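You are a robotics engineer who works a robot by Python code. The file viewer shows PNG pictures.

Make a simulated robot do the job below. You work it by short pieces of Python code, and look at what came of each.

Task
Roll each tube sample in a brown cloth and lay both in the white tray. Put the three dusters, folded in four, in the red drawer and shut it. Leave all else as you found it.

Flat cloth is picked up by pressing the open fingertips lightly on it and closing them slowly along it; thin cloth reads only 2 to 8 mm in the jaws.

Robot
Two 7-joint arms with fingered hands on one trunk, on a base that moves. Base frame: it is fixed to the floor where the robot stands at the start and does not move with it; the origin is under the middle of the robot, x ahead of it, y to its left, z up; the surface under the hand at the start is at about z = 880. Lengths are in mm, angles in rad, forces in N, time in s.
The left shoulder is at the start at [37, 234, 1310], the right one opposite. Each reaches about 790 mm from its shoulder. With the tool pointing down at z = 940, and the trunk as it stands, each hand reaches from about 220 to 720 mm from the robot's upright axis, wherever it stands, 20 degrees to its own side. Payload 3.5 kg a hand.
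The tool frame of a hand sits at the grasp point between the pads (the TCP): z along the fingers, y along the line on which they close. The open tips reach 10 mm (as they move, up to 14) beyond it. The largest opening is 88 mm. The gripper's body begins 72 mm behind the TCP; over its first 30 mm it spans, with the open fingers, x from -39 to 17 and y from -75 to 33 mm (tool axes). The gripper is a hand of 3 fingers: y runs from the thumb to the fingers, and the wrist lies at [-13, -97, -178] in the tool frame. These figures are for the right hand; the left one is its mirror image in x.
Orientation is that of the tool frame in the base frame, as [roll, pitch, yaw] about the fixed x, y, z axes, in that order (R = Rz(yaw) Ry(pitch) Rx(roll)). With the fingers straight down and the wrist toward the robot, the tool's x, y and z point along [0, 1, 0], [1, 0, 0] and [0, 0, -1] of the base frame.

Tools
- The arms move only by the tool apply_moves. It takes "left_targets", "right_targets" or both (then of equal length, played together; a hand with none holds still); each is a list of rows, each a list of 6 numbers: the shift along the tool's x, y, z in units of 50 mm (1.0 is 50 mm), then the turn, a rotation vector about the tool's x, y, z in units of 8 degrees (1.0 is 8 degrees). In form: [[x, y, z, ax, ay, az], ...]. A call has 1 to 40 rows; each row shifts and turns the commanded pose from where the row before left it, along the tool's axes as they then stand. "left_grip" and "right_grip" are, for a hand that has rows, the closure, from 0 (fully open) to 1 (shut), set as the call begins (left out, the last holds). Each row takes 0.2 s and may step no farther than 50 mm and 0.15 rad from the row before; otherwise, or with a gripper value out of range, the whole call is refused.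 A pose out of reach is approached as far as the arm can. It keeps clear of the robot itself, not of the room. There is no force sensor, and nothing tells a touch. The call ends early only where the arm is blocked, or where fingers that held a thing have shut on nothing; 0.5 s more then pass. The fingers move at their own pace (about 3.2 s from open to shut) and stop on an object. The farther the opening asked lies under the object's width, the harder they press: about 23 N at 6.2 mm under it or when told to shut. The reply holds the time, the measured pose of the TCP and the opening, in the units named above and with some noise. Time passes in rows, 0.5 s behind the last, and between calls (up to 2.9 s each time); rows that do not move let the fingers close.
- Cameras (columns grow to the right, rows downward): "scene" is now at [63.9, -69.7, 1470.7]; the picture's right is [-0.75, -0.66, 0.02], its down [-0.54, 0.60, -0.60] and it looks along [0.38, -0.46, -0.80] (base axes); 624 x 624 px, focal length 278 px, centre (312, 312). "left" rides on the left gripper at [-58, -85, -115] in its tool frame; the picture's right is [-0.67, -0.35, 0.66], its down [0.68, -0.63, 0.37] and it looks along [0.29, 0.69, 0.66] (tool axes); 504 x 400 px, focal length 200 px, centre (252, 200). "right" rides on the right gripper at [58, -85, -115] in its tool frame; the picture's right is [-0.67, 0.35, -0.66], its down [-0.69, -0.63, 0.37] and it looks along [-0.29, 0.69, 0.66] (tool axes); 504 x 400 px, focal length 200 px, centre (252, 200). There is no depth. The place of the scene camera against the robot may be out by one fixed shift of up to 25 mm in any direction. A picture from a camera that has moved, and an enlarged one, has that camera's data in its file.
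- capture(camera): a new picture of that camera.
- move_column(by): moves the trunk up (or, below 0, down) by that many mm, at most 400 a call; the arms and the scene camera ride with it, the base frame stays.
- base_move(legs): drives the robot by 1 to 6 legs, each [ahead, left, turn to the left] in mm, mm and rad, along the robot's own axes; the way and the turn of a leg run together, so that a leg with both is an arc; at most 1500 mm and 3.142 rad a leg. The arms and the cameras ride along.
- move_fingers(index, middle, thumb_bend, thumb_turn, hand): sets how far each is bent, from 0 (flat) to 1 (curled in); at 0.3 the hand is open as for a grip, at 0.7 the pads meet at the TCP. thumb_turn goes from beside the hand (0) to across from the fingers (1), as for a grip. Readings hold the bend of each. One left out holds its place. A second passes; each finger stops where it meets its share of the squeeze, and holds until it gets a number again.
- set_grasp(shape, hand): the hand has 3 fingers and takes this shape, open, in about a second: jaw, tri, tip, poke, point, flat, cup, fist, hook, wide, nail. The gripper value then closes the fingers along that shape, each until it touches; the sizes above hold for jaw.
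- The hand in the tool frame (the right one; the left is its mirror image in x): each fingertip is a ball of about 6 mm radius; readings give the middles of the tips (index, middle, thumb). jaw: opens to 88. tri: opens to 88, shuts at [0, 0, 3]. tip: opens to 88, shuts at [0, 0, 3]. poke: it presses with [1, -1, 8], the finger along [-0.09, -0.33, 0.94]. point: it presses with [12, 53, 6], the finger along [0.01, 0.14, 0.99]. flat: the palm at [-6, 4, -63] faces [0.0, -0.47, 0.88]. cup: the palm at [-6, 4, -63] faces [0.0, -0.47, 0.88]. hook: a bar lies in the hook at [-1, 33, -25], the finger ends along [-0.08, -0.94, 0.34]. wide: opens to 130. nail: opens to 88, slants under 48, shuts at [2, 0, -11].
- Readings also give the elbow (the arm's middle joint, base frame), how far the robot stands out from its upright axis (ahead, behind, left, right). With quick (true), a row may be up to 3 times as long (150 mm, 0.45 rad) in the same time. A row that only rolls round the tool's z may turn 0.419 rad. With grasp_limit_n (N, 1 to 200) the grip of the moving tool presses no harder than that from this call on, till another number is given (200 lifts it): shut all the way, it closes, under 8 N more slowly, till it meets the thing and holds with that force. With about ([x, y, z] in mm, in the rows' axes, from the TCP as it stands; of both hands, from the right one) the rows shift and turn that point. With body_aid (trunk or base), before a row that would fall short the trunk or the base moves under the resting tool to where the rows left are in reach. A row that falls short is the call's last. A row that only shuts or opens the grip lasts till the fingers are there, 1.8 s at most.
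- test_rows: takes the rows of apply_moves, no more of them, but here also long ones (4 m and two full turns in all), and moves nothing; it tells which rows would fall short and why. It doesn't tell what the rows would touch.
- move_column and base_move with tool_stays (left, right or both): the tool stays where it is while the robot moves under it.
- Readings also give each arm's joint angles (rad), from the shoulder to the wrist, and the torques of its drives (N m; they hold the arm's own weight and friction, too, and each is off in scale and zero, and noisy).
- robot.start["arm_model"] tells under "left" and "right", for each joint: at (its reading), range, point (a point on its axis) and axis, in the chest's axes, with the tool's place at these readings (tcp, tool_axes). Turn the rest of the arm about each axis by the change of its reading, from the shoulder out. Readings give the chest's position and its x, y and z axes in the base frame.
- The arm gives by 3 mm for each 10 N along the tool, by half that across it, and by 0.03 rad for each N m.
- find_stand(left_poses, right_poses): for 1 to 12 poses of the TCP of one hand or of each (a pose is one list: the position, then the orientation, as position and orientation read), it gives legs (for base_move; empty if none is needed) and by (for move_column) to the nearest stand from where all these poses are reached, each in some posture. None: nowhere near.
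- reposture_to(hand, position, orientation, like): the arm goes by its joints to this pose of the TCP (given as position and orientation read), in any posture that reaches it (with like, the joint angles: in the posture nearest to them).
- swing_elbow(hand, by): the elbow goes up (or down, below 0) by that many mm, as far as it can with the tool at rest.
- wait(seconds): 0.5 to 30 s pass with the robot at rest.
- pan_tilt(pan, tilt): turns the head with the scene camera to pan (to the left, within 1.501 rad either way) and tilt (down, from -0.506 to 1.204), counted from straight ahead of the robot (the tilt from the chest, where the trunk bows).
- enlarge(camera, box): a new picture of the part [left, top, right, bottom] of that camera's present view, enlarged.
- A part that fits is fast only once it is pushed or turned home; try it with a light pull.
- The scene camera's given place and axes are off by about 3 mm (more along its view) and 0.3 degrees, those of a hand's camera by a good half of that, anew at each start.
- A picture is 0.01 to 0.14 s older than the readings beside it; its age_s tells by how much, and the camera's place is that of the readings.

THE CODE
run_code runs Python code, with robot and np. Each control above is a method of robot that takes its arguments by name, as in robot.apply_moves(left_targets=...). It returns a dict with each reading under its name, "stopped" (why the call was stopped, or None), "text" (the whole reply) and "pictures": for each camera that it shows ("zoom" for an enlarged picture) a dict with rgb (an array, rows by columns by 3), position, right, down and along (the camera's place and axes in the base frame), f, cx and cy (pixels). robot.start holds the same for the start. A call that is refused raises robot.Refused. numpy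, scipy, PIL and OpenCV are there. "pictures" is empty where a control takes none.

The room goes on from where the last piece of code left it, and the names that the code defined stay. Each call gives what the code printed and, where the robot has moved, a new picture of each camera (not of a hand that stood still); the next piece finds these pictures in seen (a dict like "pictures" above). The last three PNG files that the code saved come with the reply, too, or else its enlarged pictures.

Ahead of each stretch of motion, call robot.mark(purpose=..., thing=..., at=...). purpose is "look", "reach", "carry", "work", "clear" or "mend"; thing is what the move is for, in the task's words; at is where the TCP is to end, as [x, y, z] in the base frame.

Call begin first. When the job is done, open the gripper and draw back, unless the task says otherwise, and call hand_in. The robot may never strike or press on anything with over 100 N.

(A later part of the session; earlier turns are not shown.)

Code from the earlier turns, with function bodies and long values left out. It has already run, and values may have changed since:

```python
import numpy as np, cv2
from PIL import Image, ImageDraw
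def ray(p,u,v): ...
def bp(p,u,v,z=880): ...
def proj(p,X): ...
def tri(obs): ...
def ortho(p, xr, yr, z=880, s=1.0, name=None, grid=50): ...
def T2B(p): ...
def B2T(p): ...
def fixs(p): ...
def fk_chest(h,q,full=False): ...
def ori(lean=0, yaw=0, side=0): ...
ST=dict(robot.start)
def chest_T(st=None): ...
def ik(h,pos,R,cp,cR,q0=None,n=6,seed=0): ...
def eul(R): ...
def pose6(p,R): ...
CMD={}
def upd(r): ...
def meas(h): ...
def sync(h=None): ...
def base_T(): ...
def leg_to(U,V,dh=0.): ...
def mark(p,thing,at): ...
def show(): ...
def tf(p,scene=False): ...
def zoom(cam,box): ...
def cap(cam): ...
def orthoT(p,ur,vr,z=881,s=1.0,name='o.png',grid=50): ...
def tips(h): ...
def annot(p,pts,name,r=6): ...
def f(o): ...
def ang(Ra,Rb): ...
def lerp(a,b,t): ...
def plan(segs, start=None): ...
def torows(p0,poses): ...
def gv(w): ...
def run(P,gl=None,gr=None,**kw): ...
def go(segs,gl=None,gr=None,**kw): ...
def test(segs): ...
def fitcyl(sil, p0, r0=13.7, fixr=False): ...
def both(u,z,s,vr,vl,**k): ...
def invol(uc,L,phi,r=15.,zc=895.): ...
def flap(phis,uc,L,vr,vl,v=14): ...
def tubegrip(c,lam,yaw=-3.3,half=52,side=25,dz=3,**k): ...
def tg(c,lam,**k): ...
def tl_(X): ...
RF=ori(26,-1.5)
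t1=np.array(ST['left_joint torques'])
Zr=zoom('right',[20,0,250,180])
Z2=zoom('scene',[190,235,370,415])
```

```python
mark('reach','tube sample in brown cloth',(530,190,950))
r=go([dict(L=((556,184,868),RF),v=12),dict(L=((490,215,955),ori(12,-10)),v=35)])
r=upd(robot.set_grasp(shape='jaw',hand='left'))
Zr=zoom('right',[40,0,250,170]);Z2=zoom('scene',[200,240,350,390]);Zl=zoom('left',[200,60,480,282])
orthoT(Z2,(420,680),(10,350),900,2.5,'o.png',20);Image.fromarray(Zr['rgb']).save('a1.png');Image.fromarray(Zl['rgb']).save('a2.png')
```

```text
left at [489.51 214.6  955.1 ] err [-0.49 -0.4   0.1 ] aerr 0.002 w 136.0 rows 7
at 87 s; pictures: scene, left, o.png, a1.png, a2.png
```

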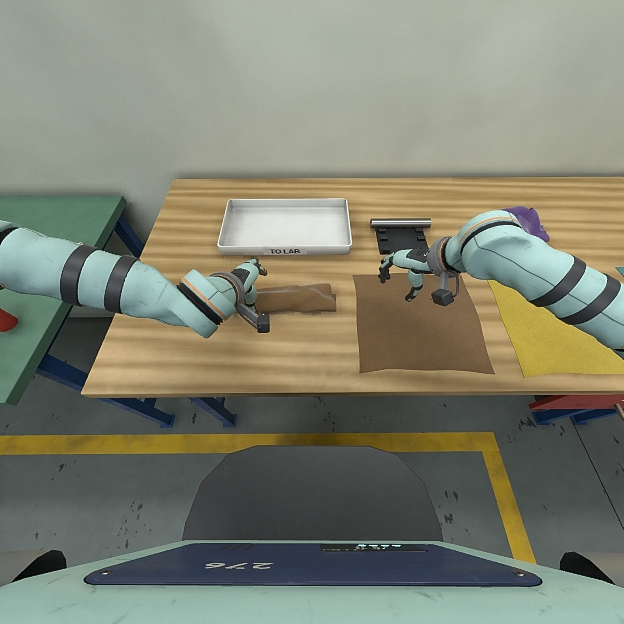

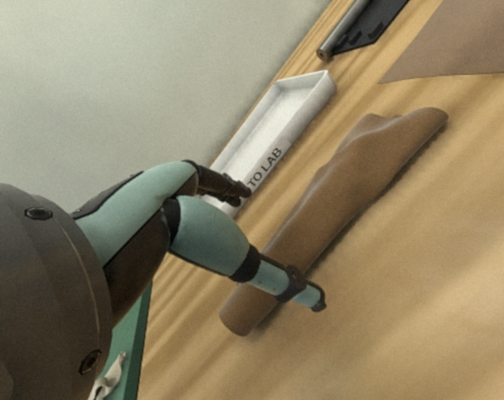

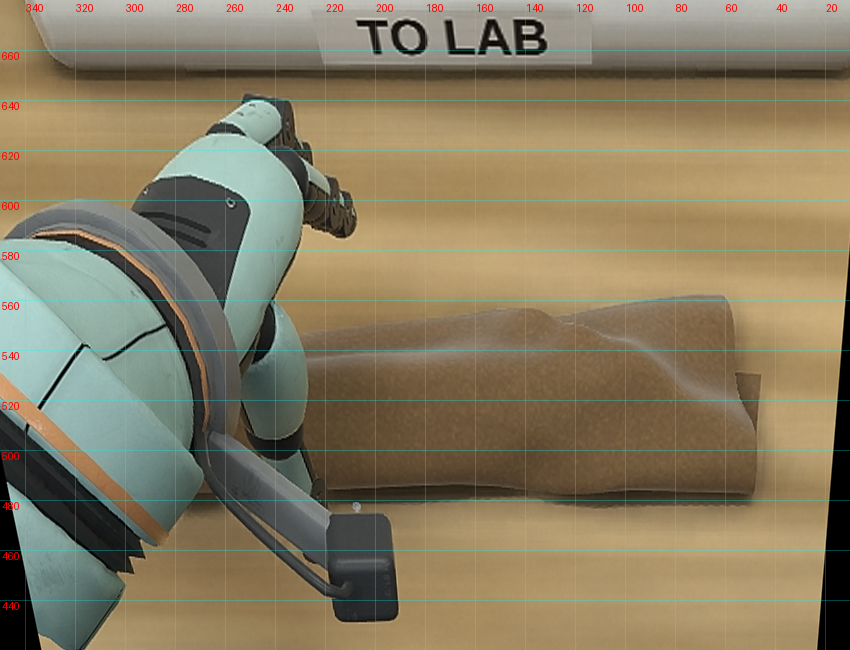

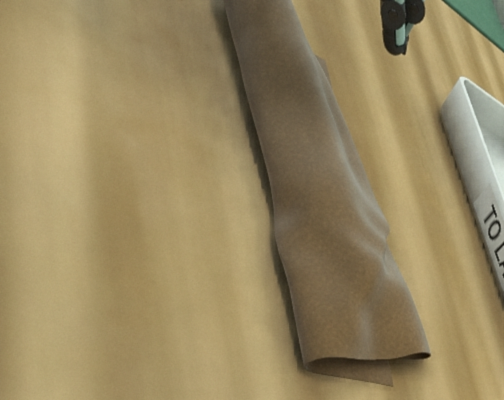

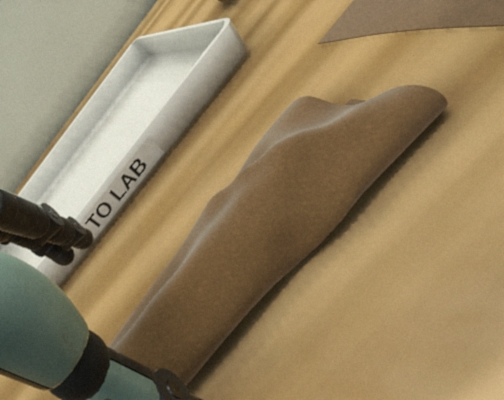

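```python
mark('mend','tube sample in brown cloth',(430,186,850))
def flat_hand(h): return upd(robot.move_fingers(hand=h,index=0.0,middle=0.0,thumb_bend=0.1,thumb_turn=0.0))
r=flat_hand('left')
RF=ori(26,0)
r=go([dict(L=((535,188,890),RF),v=25),dict(L=((540,186,865),RF),v=15)])
print(ST['left_fingertips'],ST['left_bend'])
r=go([dict(L=((540,186,844),RF),v=7),dict(L=((470,186,845.5),RF),v=10)])
print(tips('left'))
Zr=zoom('right',[20,0,250,180]);Z2=zoom('scene',[190,235,370,415])
```

```text
left at [537.94 185.05 871.2 ] err [-2.06 -0.95  6.2 ] aerr 0.059 w 139.2 rows 6
[[-10.8, 81.5, -21.0], [9.6, 90.5, -17.1], [-70.9, -60.1, -39.0]] [0.0, 0.0, 0.0, 0.39]
left at [470.81 184.95 848.6 ] err [ 0.81 -1.05  3.1 ] aerr 0.009 w 137.2 rows 11
[[535.16 174.54 911.89]
 [543.66 194.53 903.9 ]
 [406.79  94.49 899.12]]
at 93 s; pictures: scene, left, 177_zoom.png, 178_zoom.png
```

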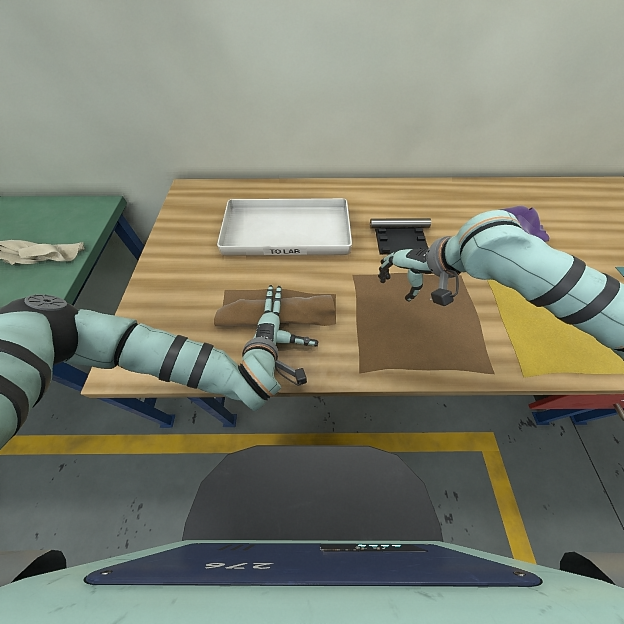

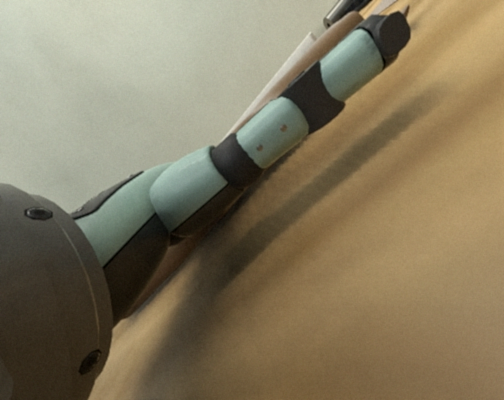

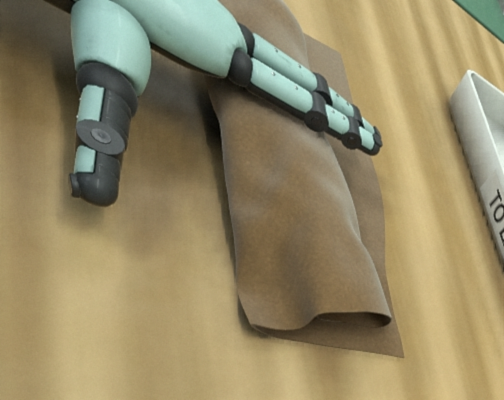

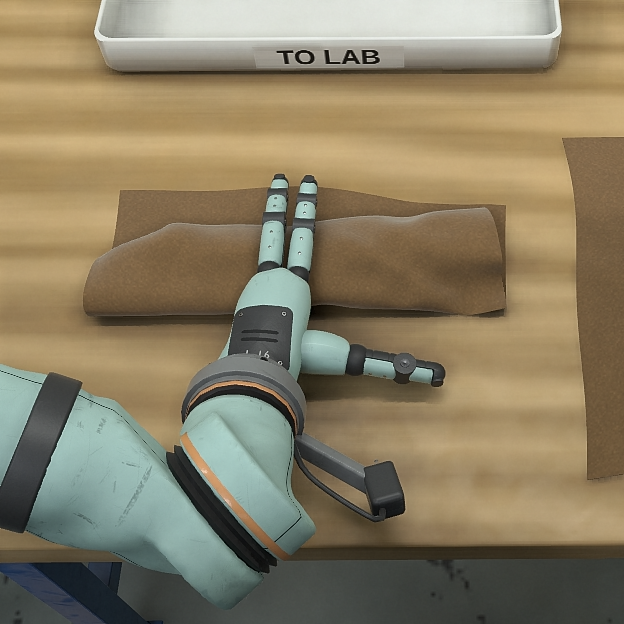

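```python
r=go([dict(L=((410,186,850.5),RF),v=10)])
print(tips('left'))
Zr0=zoom('right',[20,0,250,180])
r=go([dict(L=((410,188,875),RF),v=12),dict(L=((420,290,960),ori(8,-10,-10)),v=35)])
r=upd(robot.set_grasp(shape='jaw',hand='left'))
Zr=zoom('right',[40,0,250,170]);Z2=zoom('scene',[200,250,350,400]);Zl=zoom('left',[230,30,504,250])
orthoT(Z2,(380,620),(10,350),900,2.5,'o.png',20);Image.fromarray(Zr['rgb']).save('a1.png');Image.fromarray(Zl['rgb']).save('a2.png')
```

```text
left at [410.02 185.64 852.6 ] err [ 0.02 -0.36  2.1 ] aerr 0.011 w 137.2 rows 7
[[474.92 175.74 910.84]
 [483.61 195.06 909.96]
 [345.01  94.23 903.61]]
left at [419.14 290.48 960.4 ] err [-0.86  0.48  0.4 ] aerr 0.004 w 136.6 rows 7
at 99 s; pictures: scene, left, o.png, a1.png, a2.png
```

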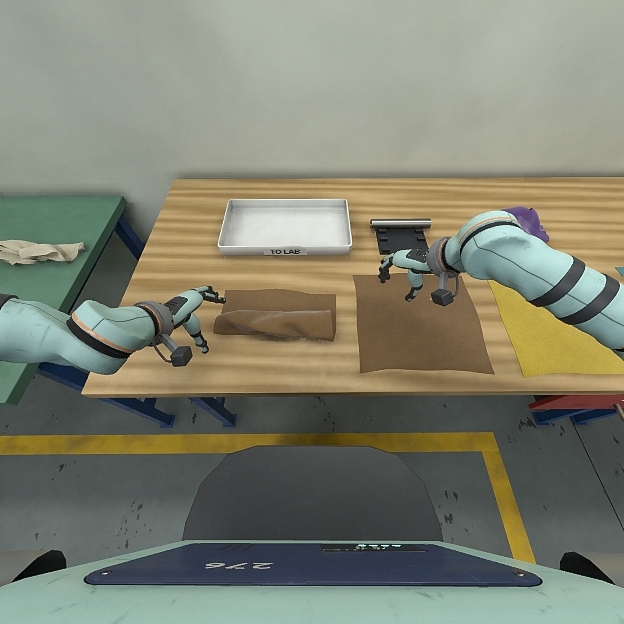

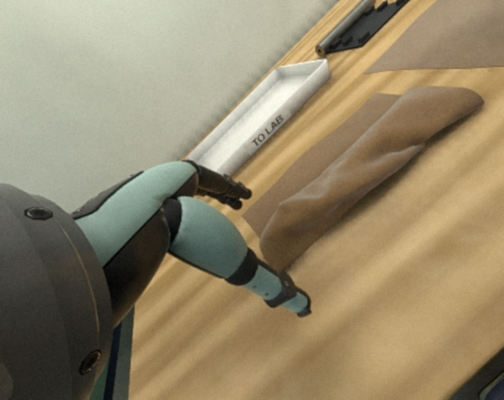

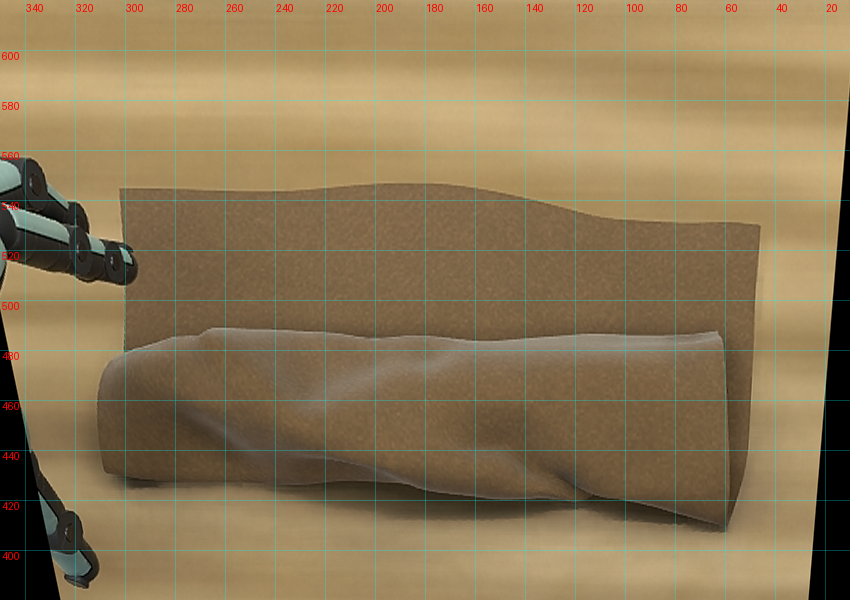

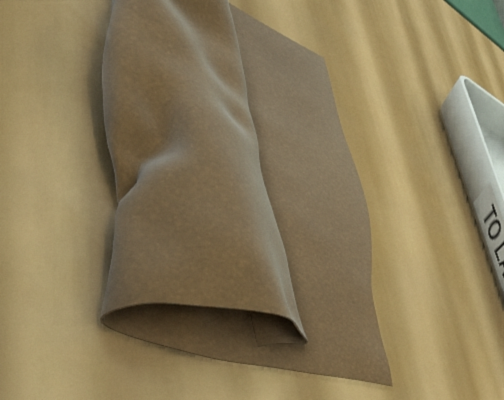

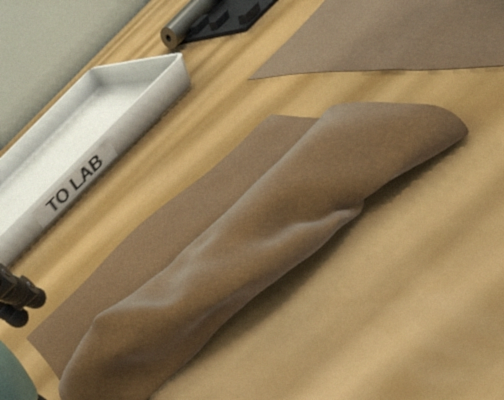

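```python
mark('mend','tube sample in brown cloth',(468,130,892))
def tg(c,lam,yaw=-2.5,**k): return tubegrip(c,lam,yaw=yaw,half=54,side=15,dz=-3,**k)
r=go([tg((470,186,940),4,n=10)],gl=gv(38),gr=gv(38))
Z1=zoom('scene',[200,255,350,405]);Zr=zoom('right',[50,100,340,330]);Zl=zoom('left',[160,100,450,330])
print(tips('left'),tips('right'))
```

```text
left at [472.51 239.7  937.1 ] err [-0.02  0.54 -0.01] aerr 0.003 w 38.0 rows 10
right at [468.29 132.65 936.7 ] err [ 0.41 -0.16 -0.41] aerr 0.002 w 37.7 rows 10
[[496.63 232.8  937.83]
 [497.86 246.51 933.18]
 [447.14 240.4  932.99]] [[494.25 136.87 936.87]
 [492.99 122.89 933.48]
 [444.05 134.4  931.51]]
at 102 s; pictures: scene, right, left, 189_zoom.png, 190_zoom.png, 191_zoom.png
```

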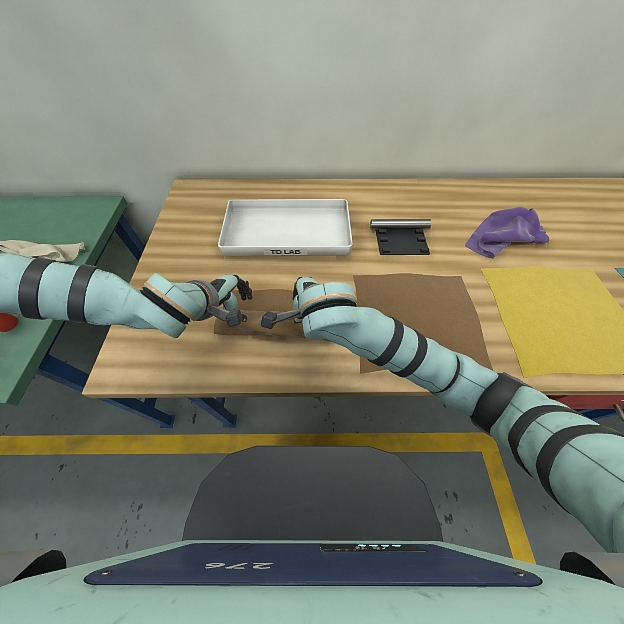

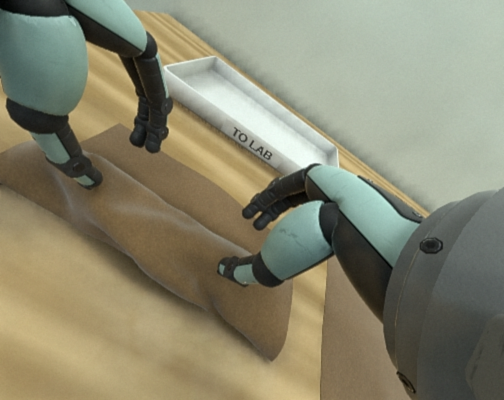

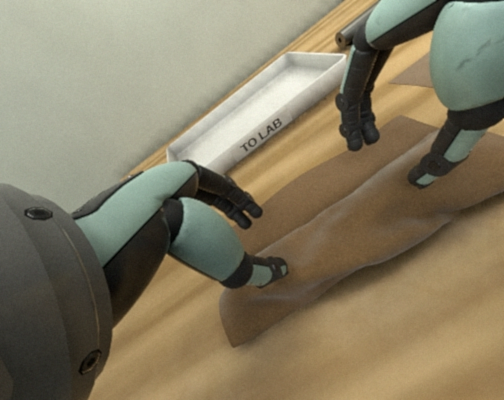

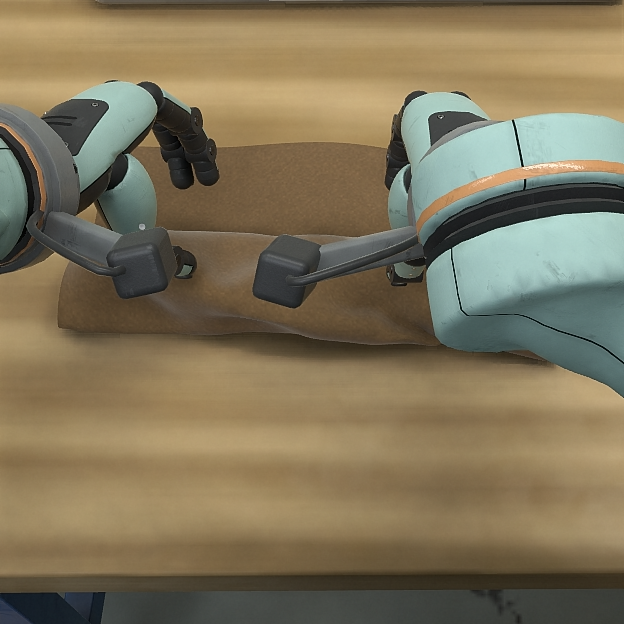

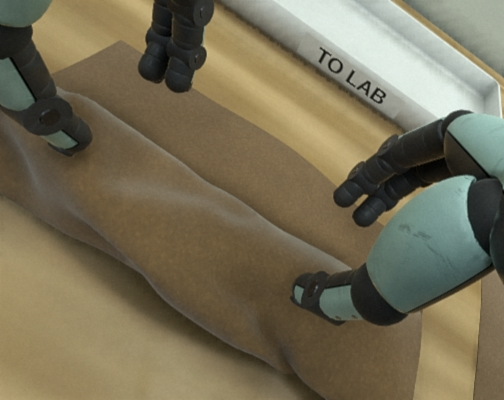

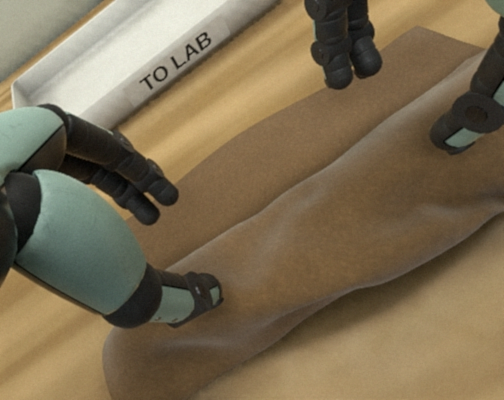

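```python
def front_c(p,u,v,zc=894.,r=15.,sg=1):
    d=ray(p,u,v);o=p['position'];d2=np.array([d[0],d[2]]);k=np.linalg.norm(d2);d2/=k
    n=np.array([-d2[1],d2[0]])*sg   # toward far/up side
    # centre c: (o-c).n = r
    U=o[0]-(r-(o[2]-zc)*n[1])/n[0]
    t=((np.array([U,zc])-o[[0,2]])@d2)/k
    return np.array([U,o[1]+t*d[1]])
print([front_c(Zr,*q) for q in [(80,96),(150,146),(200,180),(280,232),(340,265)]])
print([front_c(Zl,*q) for q in [(180,262),(255,213),(300,183),(380,127),(470,57)]])
print([front_c(Z1,*q) for q in [(190,231),(250,234),(340,237)]])
```

```text
[array([475.37, 269.78]), array([471.67, 229.44]), array([469.83, 200.35]), array([468.  , 152.52]), array([469.76, 115.99])]
[array([472.9 , 250.54]), array([470.51, 203.58]), array([469.43, 176.41]), array([468.85, 128.94]), array([471.47,  74.35])]
[array([474.55, 248.25]), array([472.44, 216.4 ]), array([470.22, 168.86])]
at 102 s; pictures: none, as the robot has not moved
```

```python
Y=-3.3
r=go([tg((469,186,910),4,Y,v=15),tg((469,186,896.5),4,Y,v=6)])
e=max(meas(h)[0][2]-CMD[h][0][2] for h in CMD)
if e<3:
    r=go([tg((469,186,895.5),4,Y,n=2),tg((469,186,894.5),4,Y,n=1),tg((469,186,894.5),4,Y,n=2)],gl=1.0,gr=1.0,grasp_limit_n=14)
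print(tips('left'),tips('right'))
Z1=zoom('scene',[200,255,350,405]);Zr=zoom('right',[50,100,340,330]);Zl=zoom('left',[160,100,450,330])
```

```text
left at [471.81 239.87 894.3 ] err [-0.46  0.74  0.69] aerr 0.003 w 38.3 rows 6
right at [466.25 132.95 893.1 ] err [ 0.11  0.1  -0.51] aerr 0.003 w 38.0 rows 6
left at [471.33 240.54 893.  ] err [-0.93  1.42  1.39] aerr 0.002 w 16.2 rows 5
right at [466.   132.21 892.2 ] err [-0.14 -0.64  0.59] aerr 0.004 w 19.1 rows 5
[[487.46 234.5  891.34]
 [476.81 249.86 889.82]
 [452.04 239.91 889.77]] [[479.18 137.15 890.23]
 [477.39 122.65 887.4 ]
 [443.08 134.55 887.09]]
at 106 s; pictures: scene, right, left, 195_zoom.png, 196_zoom.png, 197_zoom.png
```

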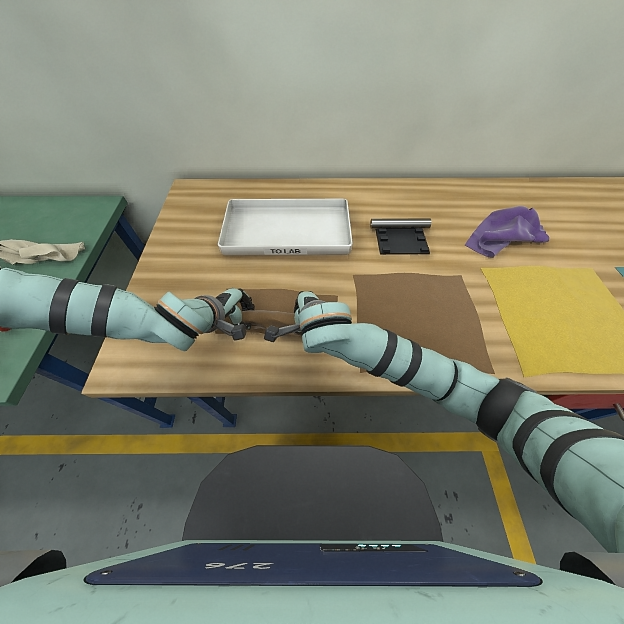

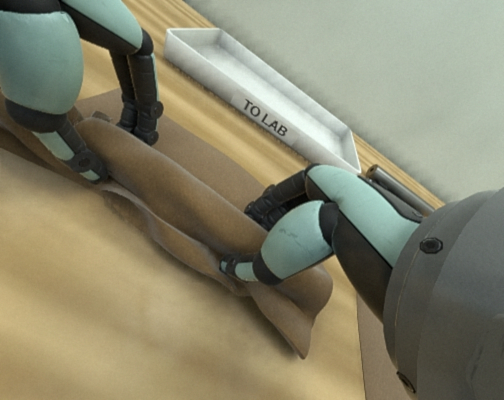

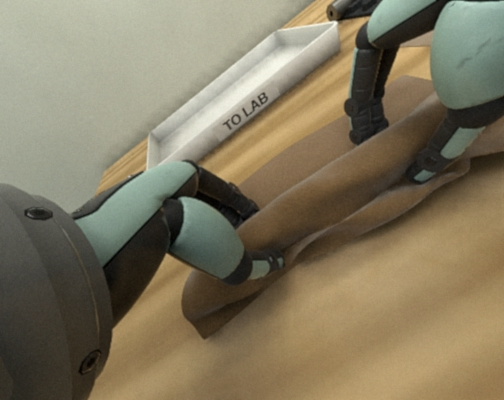

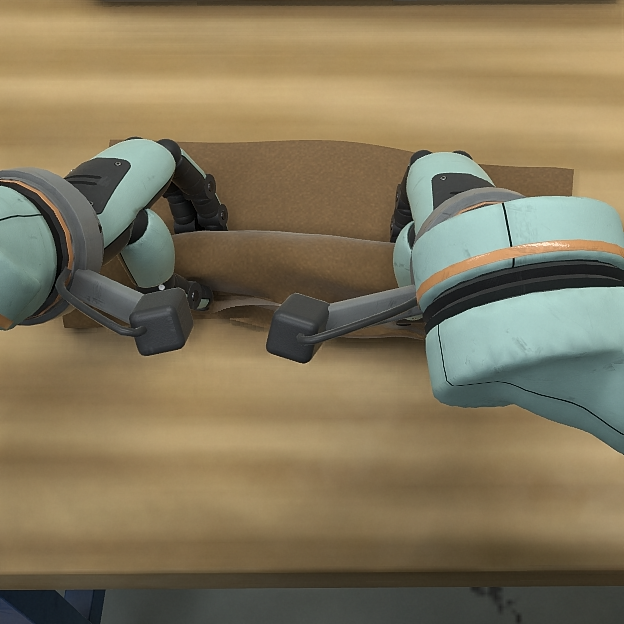

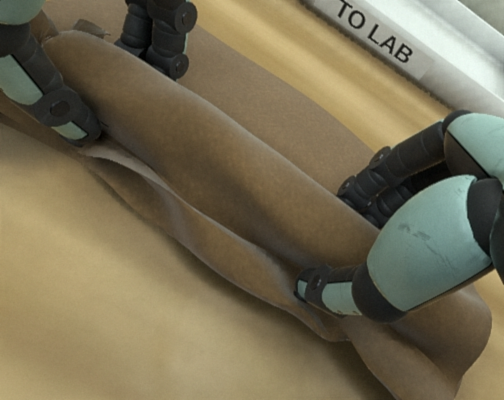

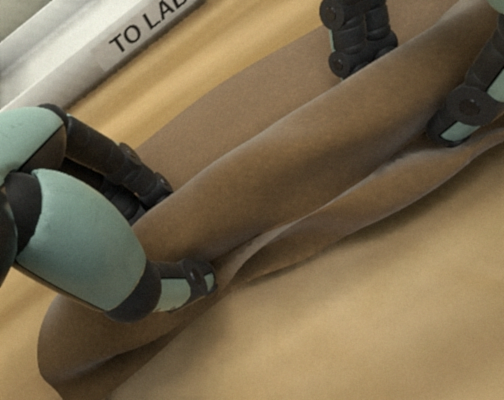

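```python
mark('mend','tube sample in brown cloth',(400,132,893))
r=go([tg((467,186,901),-3,Y,v=4),tg((455,186.5,902),-10,Y,v=7),tg((402,188,902),-10,Y,v=10)])
print(tips('left'),tips('right'))
Z1=zoom('scene',[200,265,350,415]);Zr=zoom('right',[50,100,340,330]);Zl=zoom('left',[160,100,450,330])
print(bp(Z1,300,120,881))
```

```text
left at [404.73 242.45 899.6 ] err [0.17 1.29 0.45] aerr 0.006 w 12.8 rows 10
right at [399.05 134.74 899.  ] err [ 0.62 -0.15 -0.15] aerr 0.004 w 18.3 rows 10
[[420.03 238.   893.09]
 [407.3  251.2  896.41]
 [386.72 243.71 900.2 ]] [[412.85 141.15 894.97]
 [409.4  125.75 891.28]
 [376.67 136.95 899.34]]
[546.27 196.78 881.  ]
at 109 s; pictures: scene, right, left, 200_zoom.png, 201_zoom.png, 202_zoom.png
```

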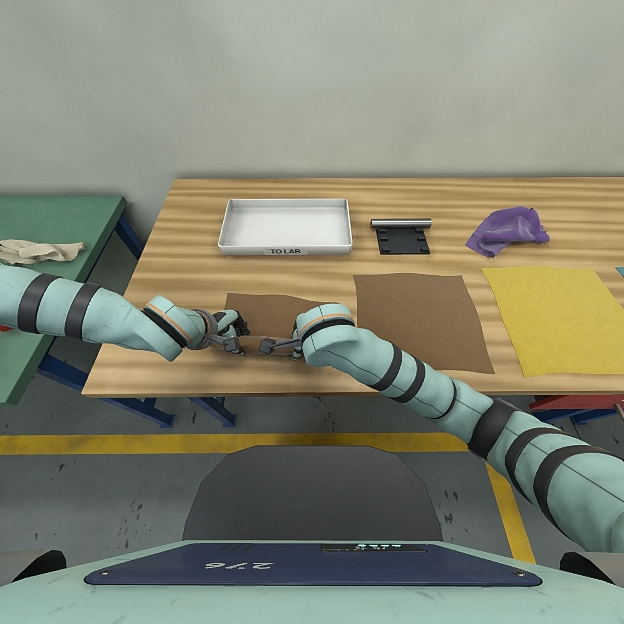

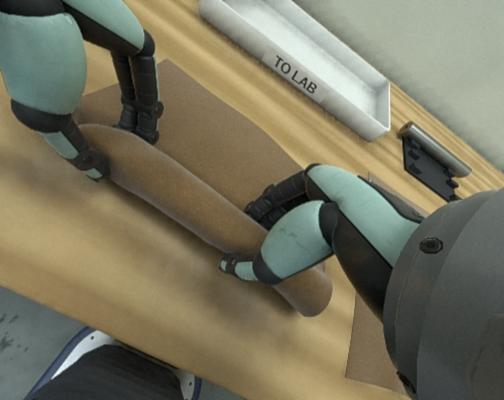

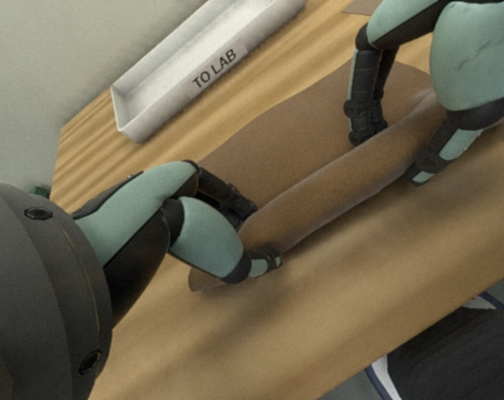

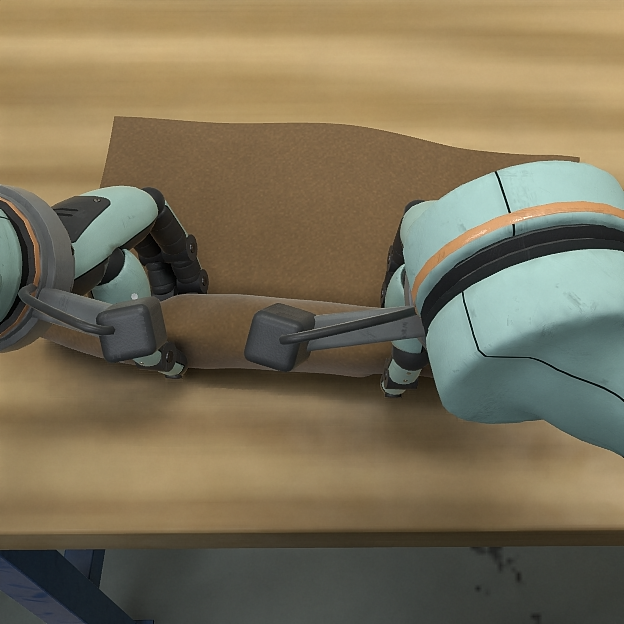

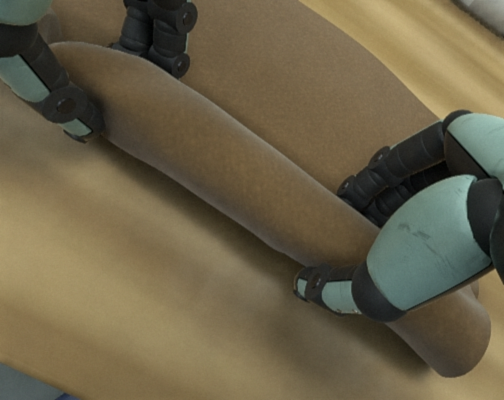

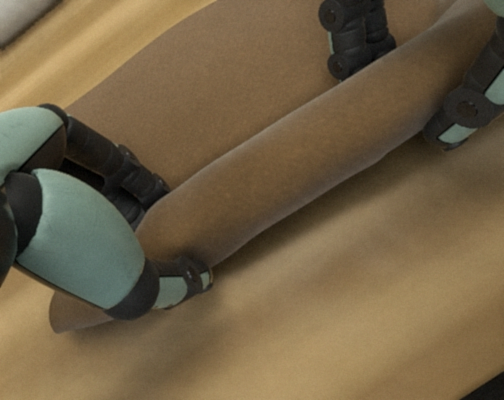

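```python
r=go([tg((396,188,897.5),-6,Y,v=4)])
r=go([tg((396,188,897.5),-6,Y,n=6)],gl=gv(42),gr=gv(42),grasp_limit_n=200)
r=go([tg((398,188,925),-6,Y,v=12)])
mark('reach','tube sample in brown cloth',(330,172,853))
r=go([dict(R=((405,100,950),ori(-3,10,10)),L=((400,245,950),ori(0,-3,-12)),v=25),dict(R=((450,-70,965),ori(0,40,0)),L=((345,200,950),ori(18,-3,0)))])
r=flat_hand('left')
Zr=zoom('right',[20,0,250,180]);Z2=zoom('scene',[200,265,350,415])
orthoT(Z2,(340,580),(10,350),900,2.5,'o.png',20);Image.fromarray(Zr['rgb']).save('a1.png')
```

```text
left at [398.58 242.04 895.2 ] err [-0.19  0.89  0.58] aerr 0.003 w 13.0 rows 2
right at [393.01 134.59 894.8 ] err [ 0.38 -0.29  0.18] aerr 0.005 w 17.4 rows 2
left at [397.84 241.44 895.9 ] err [-0.92  0.29  1.28] aerr 0.005 w 42.3 rows 6
right at [392.86 135.28 896.  ] err [0.22 0.4  1.38] aerr 0.004 w 41.8 rows 6
left at [400.27 241.51 922.6 ] err [-0.49  0.36  0.48] aerr 0.005 w 42.6 rows 3
right at [395.22 134.68 921.5 ] err [ 0.59 -0.2  -0.62] aerr 0.002 w 41.8 rows 3
left at [363.34 214.24 950.7 ] err [18.34 14.24  0.7 ] aerr 0.127 w 42.6 rows 7
right at [440.52 -37.23 961.4 ] err [-9.48 32.77 -3.6 ] aerr 0.114 w 41.8 rows 7
at 119 s; pictures: scene, right, left, o.png, a1.png
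```

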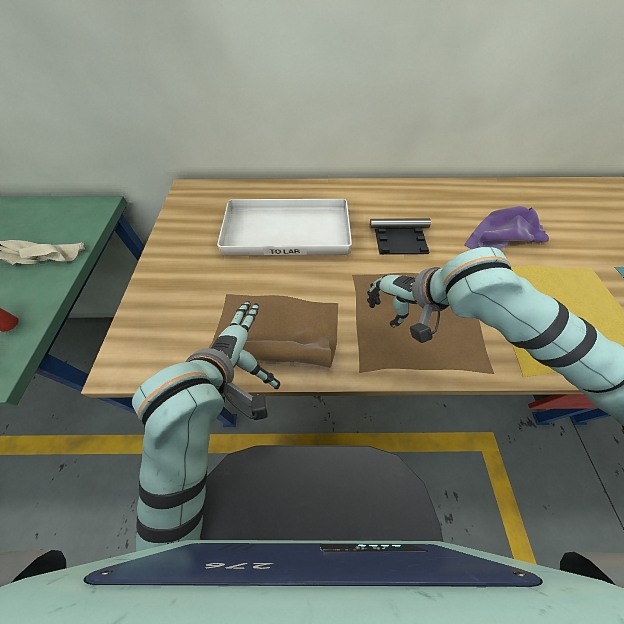

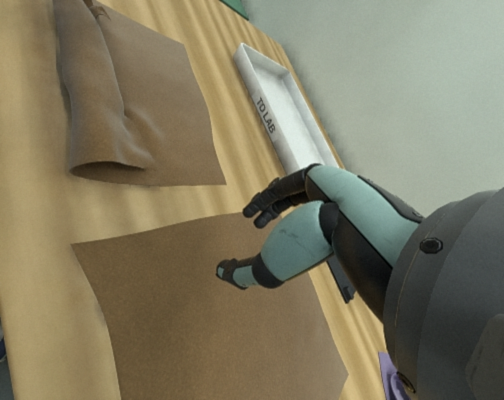

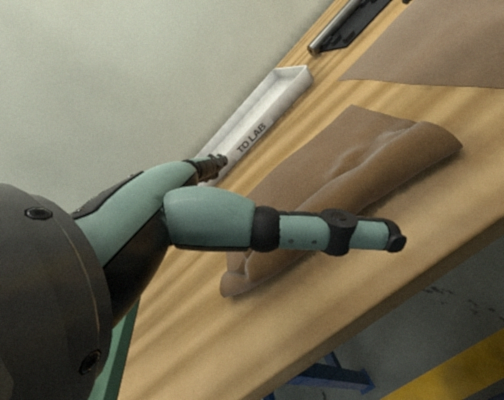

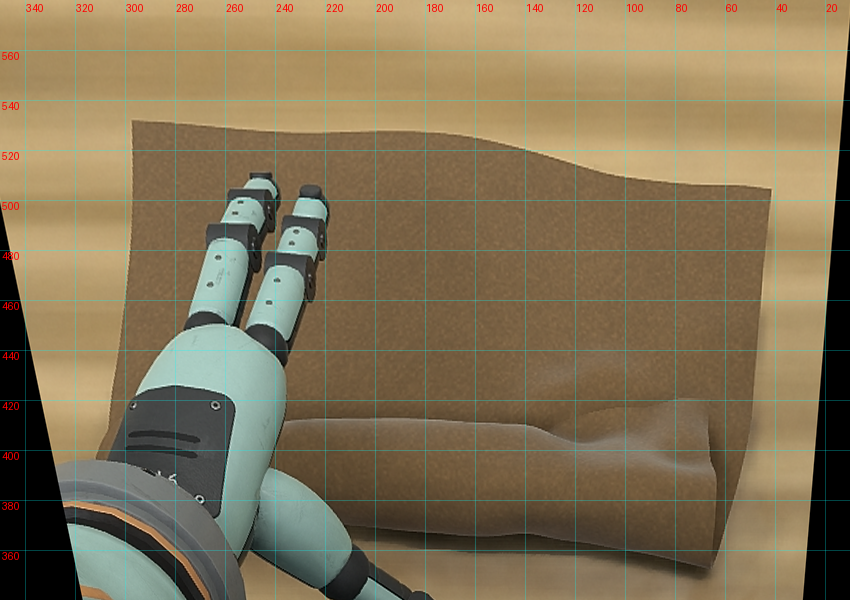

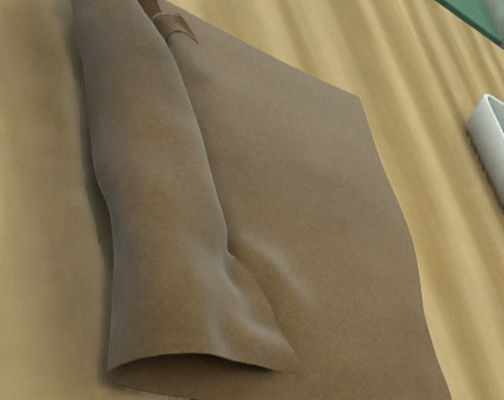

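```python
show();print(r['text'][-300:]);sync()
Zl=zoom('left',[210,100,470,306]);Zr=zoom('right',[70,20,220,190]);Zs=zoom('scene',[240,310,340,410])
```

```text
base [ 36.04 105.21  -0.01] chest [  26.05  102.5  1238.3 ] bow 3.2 t 119.0 out [460.0, 250.0, 300.0, 510.0]
left [363.46 215.36 950.6 ] z [ 0.2  -0.08 -0.98] y [ 0.98 -0.05  0.2 ] w 130.5 q [-0.27 -0.11 -0.47  2.51  0.18 -1.68  0.64] elb [ -1.68 297.75 946.  ]
right [440.53 -37.55 961.5 ] z [-0.02  0.03 -1.  ] y [0.83 0.56 0.  ] w 41.8 q [ 0.52  0.83 -0.59  2.22  1.22 -1.56  0.94] elb [ 214.95 -335.59 1061.  ]
0.0, 1061.0]
trunk travel left (down, up): [-314.0, 141.0]
robot x, y, heading: [71.0, 85.6, -0.374]
stands out: [460.0, 250.0, 300.0, 510.0]
chest position: [60.7, 86.6, 1238.3]
chest axes: [[0.931, -0.3607, -0.0553], [0.3613, 0.9324, 0.0009], [0.0512, -0.0208, 0.9985]]
head pan, tilt: [0.0, 0.948]
at 119 s; pictures: 212_zoom.png, 213_zoom.png, 214_zoom.png
```

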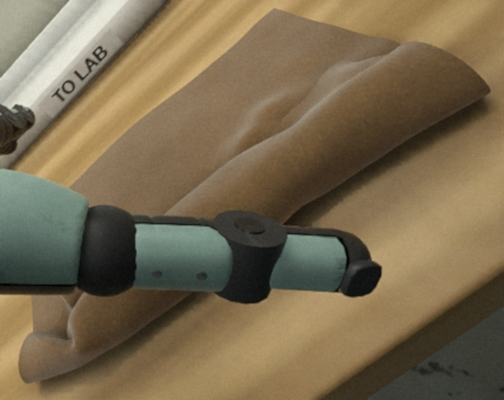

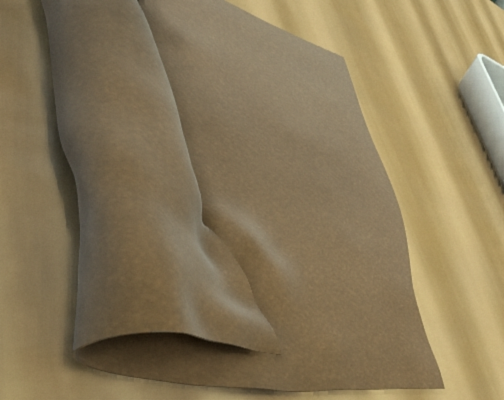

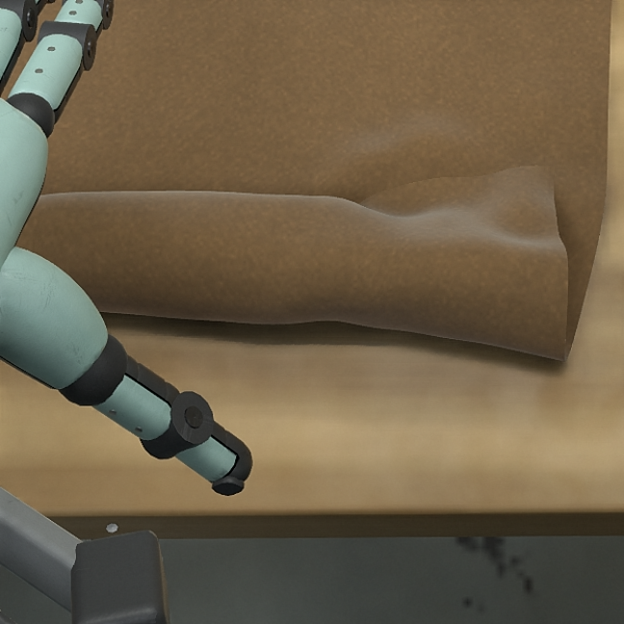

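```python
_run=run
def run(P,gl=None,gr=None,**kw):
    r=_run(P,gl,gr,**kw)
    t=r['text']
    extra=[l for l in t.split('\n') if l.split(':')[0] not in r]
    if extra: print('NOTE',extra)
    if any(np.linalg.norm(meas(h)[0]-CMD[h][0])>9 for h in P): print('SHORT -> sync');sync()
    return r
r=upd(robot.base_move(legs=[[-70,0,0]],tool_stays='both'));sync();show()
r=upd(robot.swing_elbow(hand='left',by=160));sync();show()
RF=ori(28,-3)
test([dict(L=((335,172,890),RF)),dict(L=((328,172,853),RF)),dict(L=((500,163,843),RF))]);
```

```text
base [ 36.04 105.21  -0.01] chest [  26.11  102.62 1238.2 ] bow 3.2 t 120.3 out [460.0, 250.0, 300.0, 510.0]
left [363.33 215.42 950.4 ] z [ 0.2  -0.08 -0.98] y [ 0.98 -0.05  0.2 ] w 133.7 q [-0.27 -0.11 -0.48  2.51  0.18 -1.68  0.64] elb [ -1.68 297.75 946.  ]
right [440.46 -37.36 961.3 ] z [-0.02  0.03 -1.  ] y [0.83 0.56 0.  ] w 41.8 q [ 0.52  0.83 -0.59  2.22  1.22 -1.56  0.94] elb [ 214.95 -335.59 1061.  ]
base [ 36.04 105.21  -0.01] chest [  26.11  102.62 1238.2 ] bow 3.2 t 120.8 out [460.0, 250.0, 300.0, 510.0]
left [363.33 215.42 950.4 ] z [ 0.2  -0.08 -0.98] y [ 0.98 -0.05  0.2 ] w 137.8 q [-0.27 -0.11 -0.48  2.51  0.18 -1.68  0.64] elb [ -1.68 297.75 946.  ]
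right [440.5  -37.45 961.3 ] z [-0.02  0.03 -1.  ] y [0.83 0.56 0.  ] w 41.8 q [ 0.52  0.83 -0.59  2.22  1.22 -1.56  0.94] elb [ 214.95 -335.59 1061.  ]
every row is in reach
left fingertips at the last pose, as now bent (base frame): [[579.0, -59.0, 900.0], [594.0, -45.0, 899.0], [427.0, -80.0, 891.0]]
at 121 s; pictures: scene, left
```

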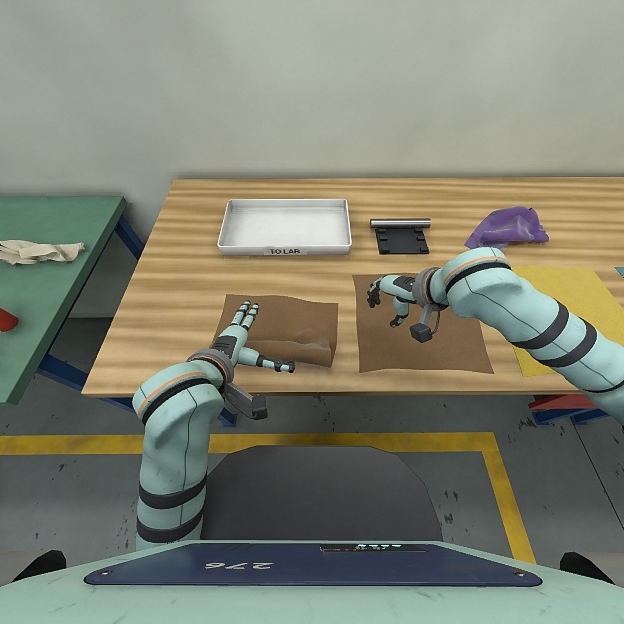

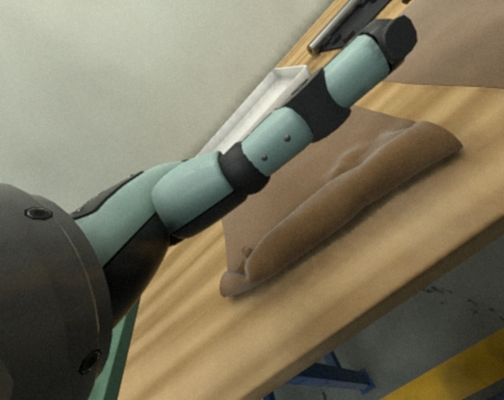

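```python
print(r['text'])
def upd(r):
    for k,v in r.items():
        if k not in('pictures','text','stopped'): ST[k]=v
    if r.get('stopped'): print('STOPPED:',r['stopped'])
    std=set(robot.start.keys())
    extra=[l for l in r['text'].split('\n') if l.split(':')[0] not in std]
    if extra: print('NOTE',extra)
    return r
def run(P,gl=None,gr=None,**kw):
    r=_run(P,gl,gr,**kw)
    if any(np.linalg.norm(meas(h)[0]-CMD[h][0])>9 for h in P): print('SHORT -> sync');sync()
    return r
```

```text
clock: 120.8
left_position: [416.1, 72.6, 950.4]
left_orientation: [2.935, 0.067, 1.148]
left_grip_width: 137.8
left_shape: fingers
left_bend: [0.0, 0.0, 0.01, 0.05]
left_fingertips: [[-10.0, 81.3, -20.5], [9.1, 89.4, -15.9], [-90.2, -37.9, -73.8]]
left_joint angles: [-0.267, -0.108, -0.476, 2.51, 0.178, -1.676, 0.642]
left_joint torques: [1.38, -3.22, -1.42, 4.7, -0.09, 0.38, -0.03]
left_elbow: [104.0, 279.0, 946.0]
left hand out of reach, approached as far as the arm can: row 1
right_position: [398.6, -191.2, 961.3]
right_orientation: [3.14, -0.038, 1.799]
right_grip_width: 41.8
right_shape: jaw
right_bend: [0.51, 0.51, 0.51, 1.0]
right_fingertips: [[5.2, 26.1, 4.3], [-9.2, 27.4, 2.5], [0.1, -27.9, 3.3]]
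right_joint angles: [0.515, 0.831, -0.592, 2.217, 1.222, -1.56, 0.935]
right_joint torques: [8.11, 4.44, 4.64, 2.5, -0.11, 0.21, 0.02]
right_elbow: [82.0, -390.0, 1061.0]
trunk travel left (down, up): [-314.0, 141.0]
robot x, y, heading: [71.0, 85.6, -0.374]
stands out: [460.0, 250.0, 300.0, 510.0]
chest position: [60.8, 86.7, 1238.2]
chest axes: [[0.931, -0.3607, -0.0553], [0.3613, 0.9324, 0.0008], [0.0513, -0.0207, 0.9985]]
head pan, tilt: [0.0, 0.948]
at 121 s; pictures: none, as the robot has not moved
```

```python
r=upd(robot.base_move(legs=[[-65,0,0]]));sync()
r=go([dict(L=((335,190,915),ori(22,-3,0)),v=25)]);sync()
r=upd(robot.swing_elbow(hand='left',by=130));sync();show()
Z2=zoom('scene',[200,240,360,400]);orthoT(Z2,(340,580),(10,350),900,2.5,'o.png',20);
```

```text
NOTE ["left joints allow a turn about the tool's z of: [6.283, -0.175]"]
left at [338.13 189.92 913.9 ] err [ 3.13 -0.08 -1.1 ] aerr 0.003 w 137.8 rows 3
base [-27.48 103.48  -0.01] chest [ -38.9   103.43 1238.5 ] bow 3.2 t 125.0 out [460.0, 260.0, 460.0, 510.0]
left [338.55 190.51 913.9 ] z [ 0.37 -0.02 -0.93] y [ 0.93 -0.05  0.37] w 137.8 q [ 0.75  0.73 -1.44  2.31  0.39 -2.03  2.29] elb [ 202.53  498.17 1064.  ]
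right [373.67 -37.77 962.2 ] z [-0.02  0.03 -1.  ] y [0.83 0.56 0.  ] w 41.8 q [ 0.51  0.83 -0.59  2.22  1.22 -1.56  0.94] elb [ 146.6  -335.84 1061.  ]
at 125 s; pictures: scene, right, left, o.png
```

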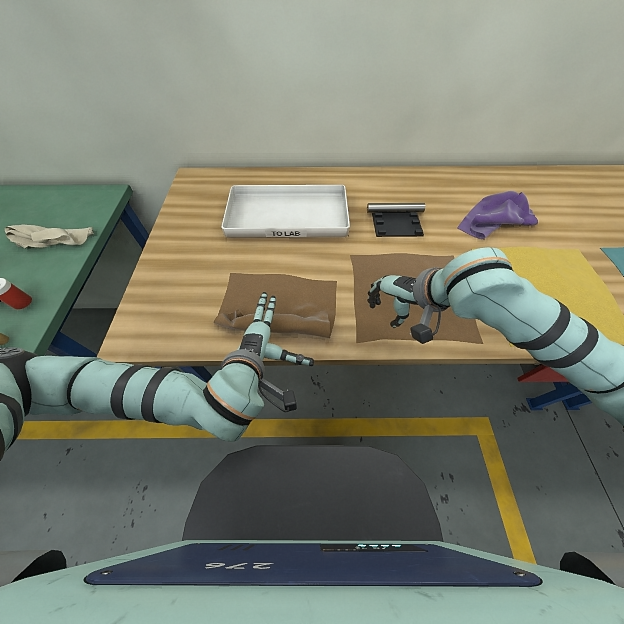

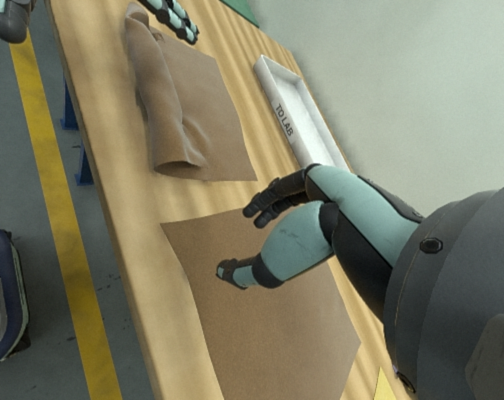

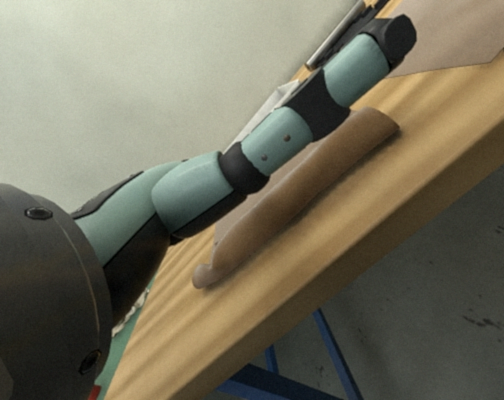

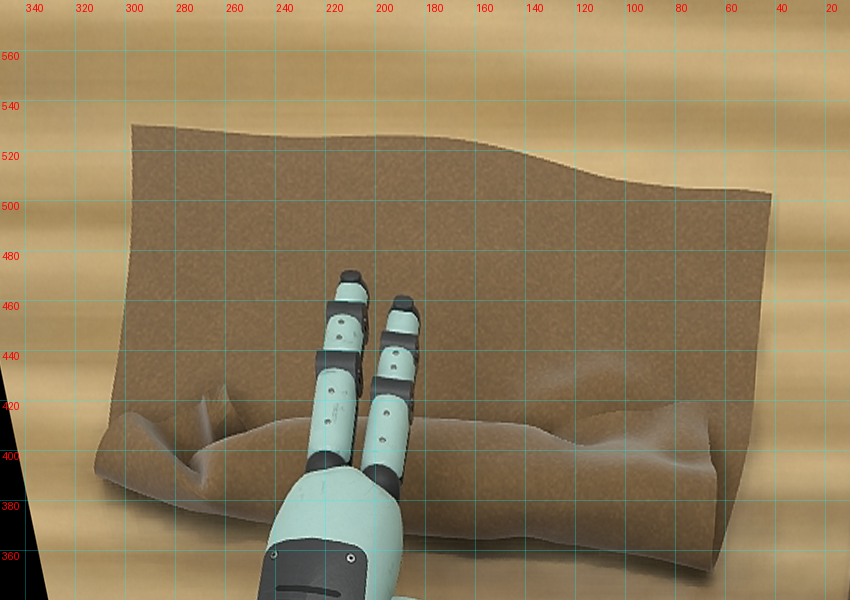

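```python
mark('work','tube sample in brown cloth',(490,176,843))
RF=ori(26.5,-2.5)
r=go([dict(L=((321,184,875),RF),v=20),dict(L=((320,184,852),RF),v=7)],grasp_limit_n=200)
print(tips('left'))
r=go([dict(L=((390,181,843.5),RF),v=9)])
print(tips('left'))
Zr=zoom('right',[90,0,290,200]);Z2=zoom('scene',[200,240,360,400]);orthoT(Z2,(340,580),(10,350),900,2.5,'o.png',20);Image.fromarray(Zr['rgb']).save('a1.png')
```

```text
NOTE ["left joints allow a turn about the tool's z of: [3.665, -1.396]"]
left at [318.92 183.6  854.4 ] err [-1.08 -0.4   2.4 ] aerr 0.01 w 138.3 rows 7
[[383.12 170.66 913.86]
 [392.47 189.16 913.75]
 [247.56  96.45 902.68]]
NOTE ["left joints allow a turn about the tool's z of: [4.189, -1.396]"]
left at [391.12 179.64 849.8 ] err [ 1.12 -1.36  6.3 ] aerr 0.02 w 136.3 rows 8
[[451.6  166.67 903.61]
 [462.58 185.28 907.15]
 [319.15  92.85 897.83]]
at 129 s; pictures: scene, left, o.png, a1.png
```

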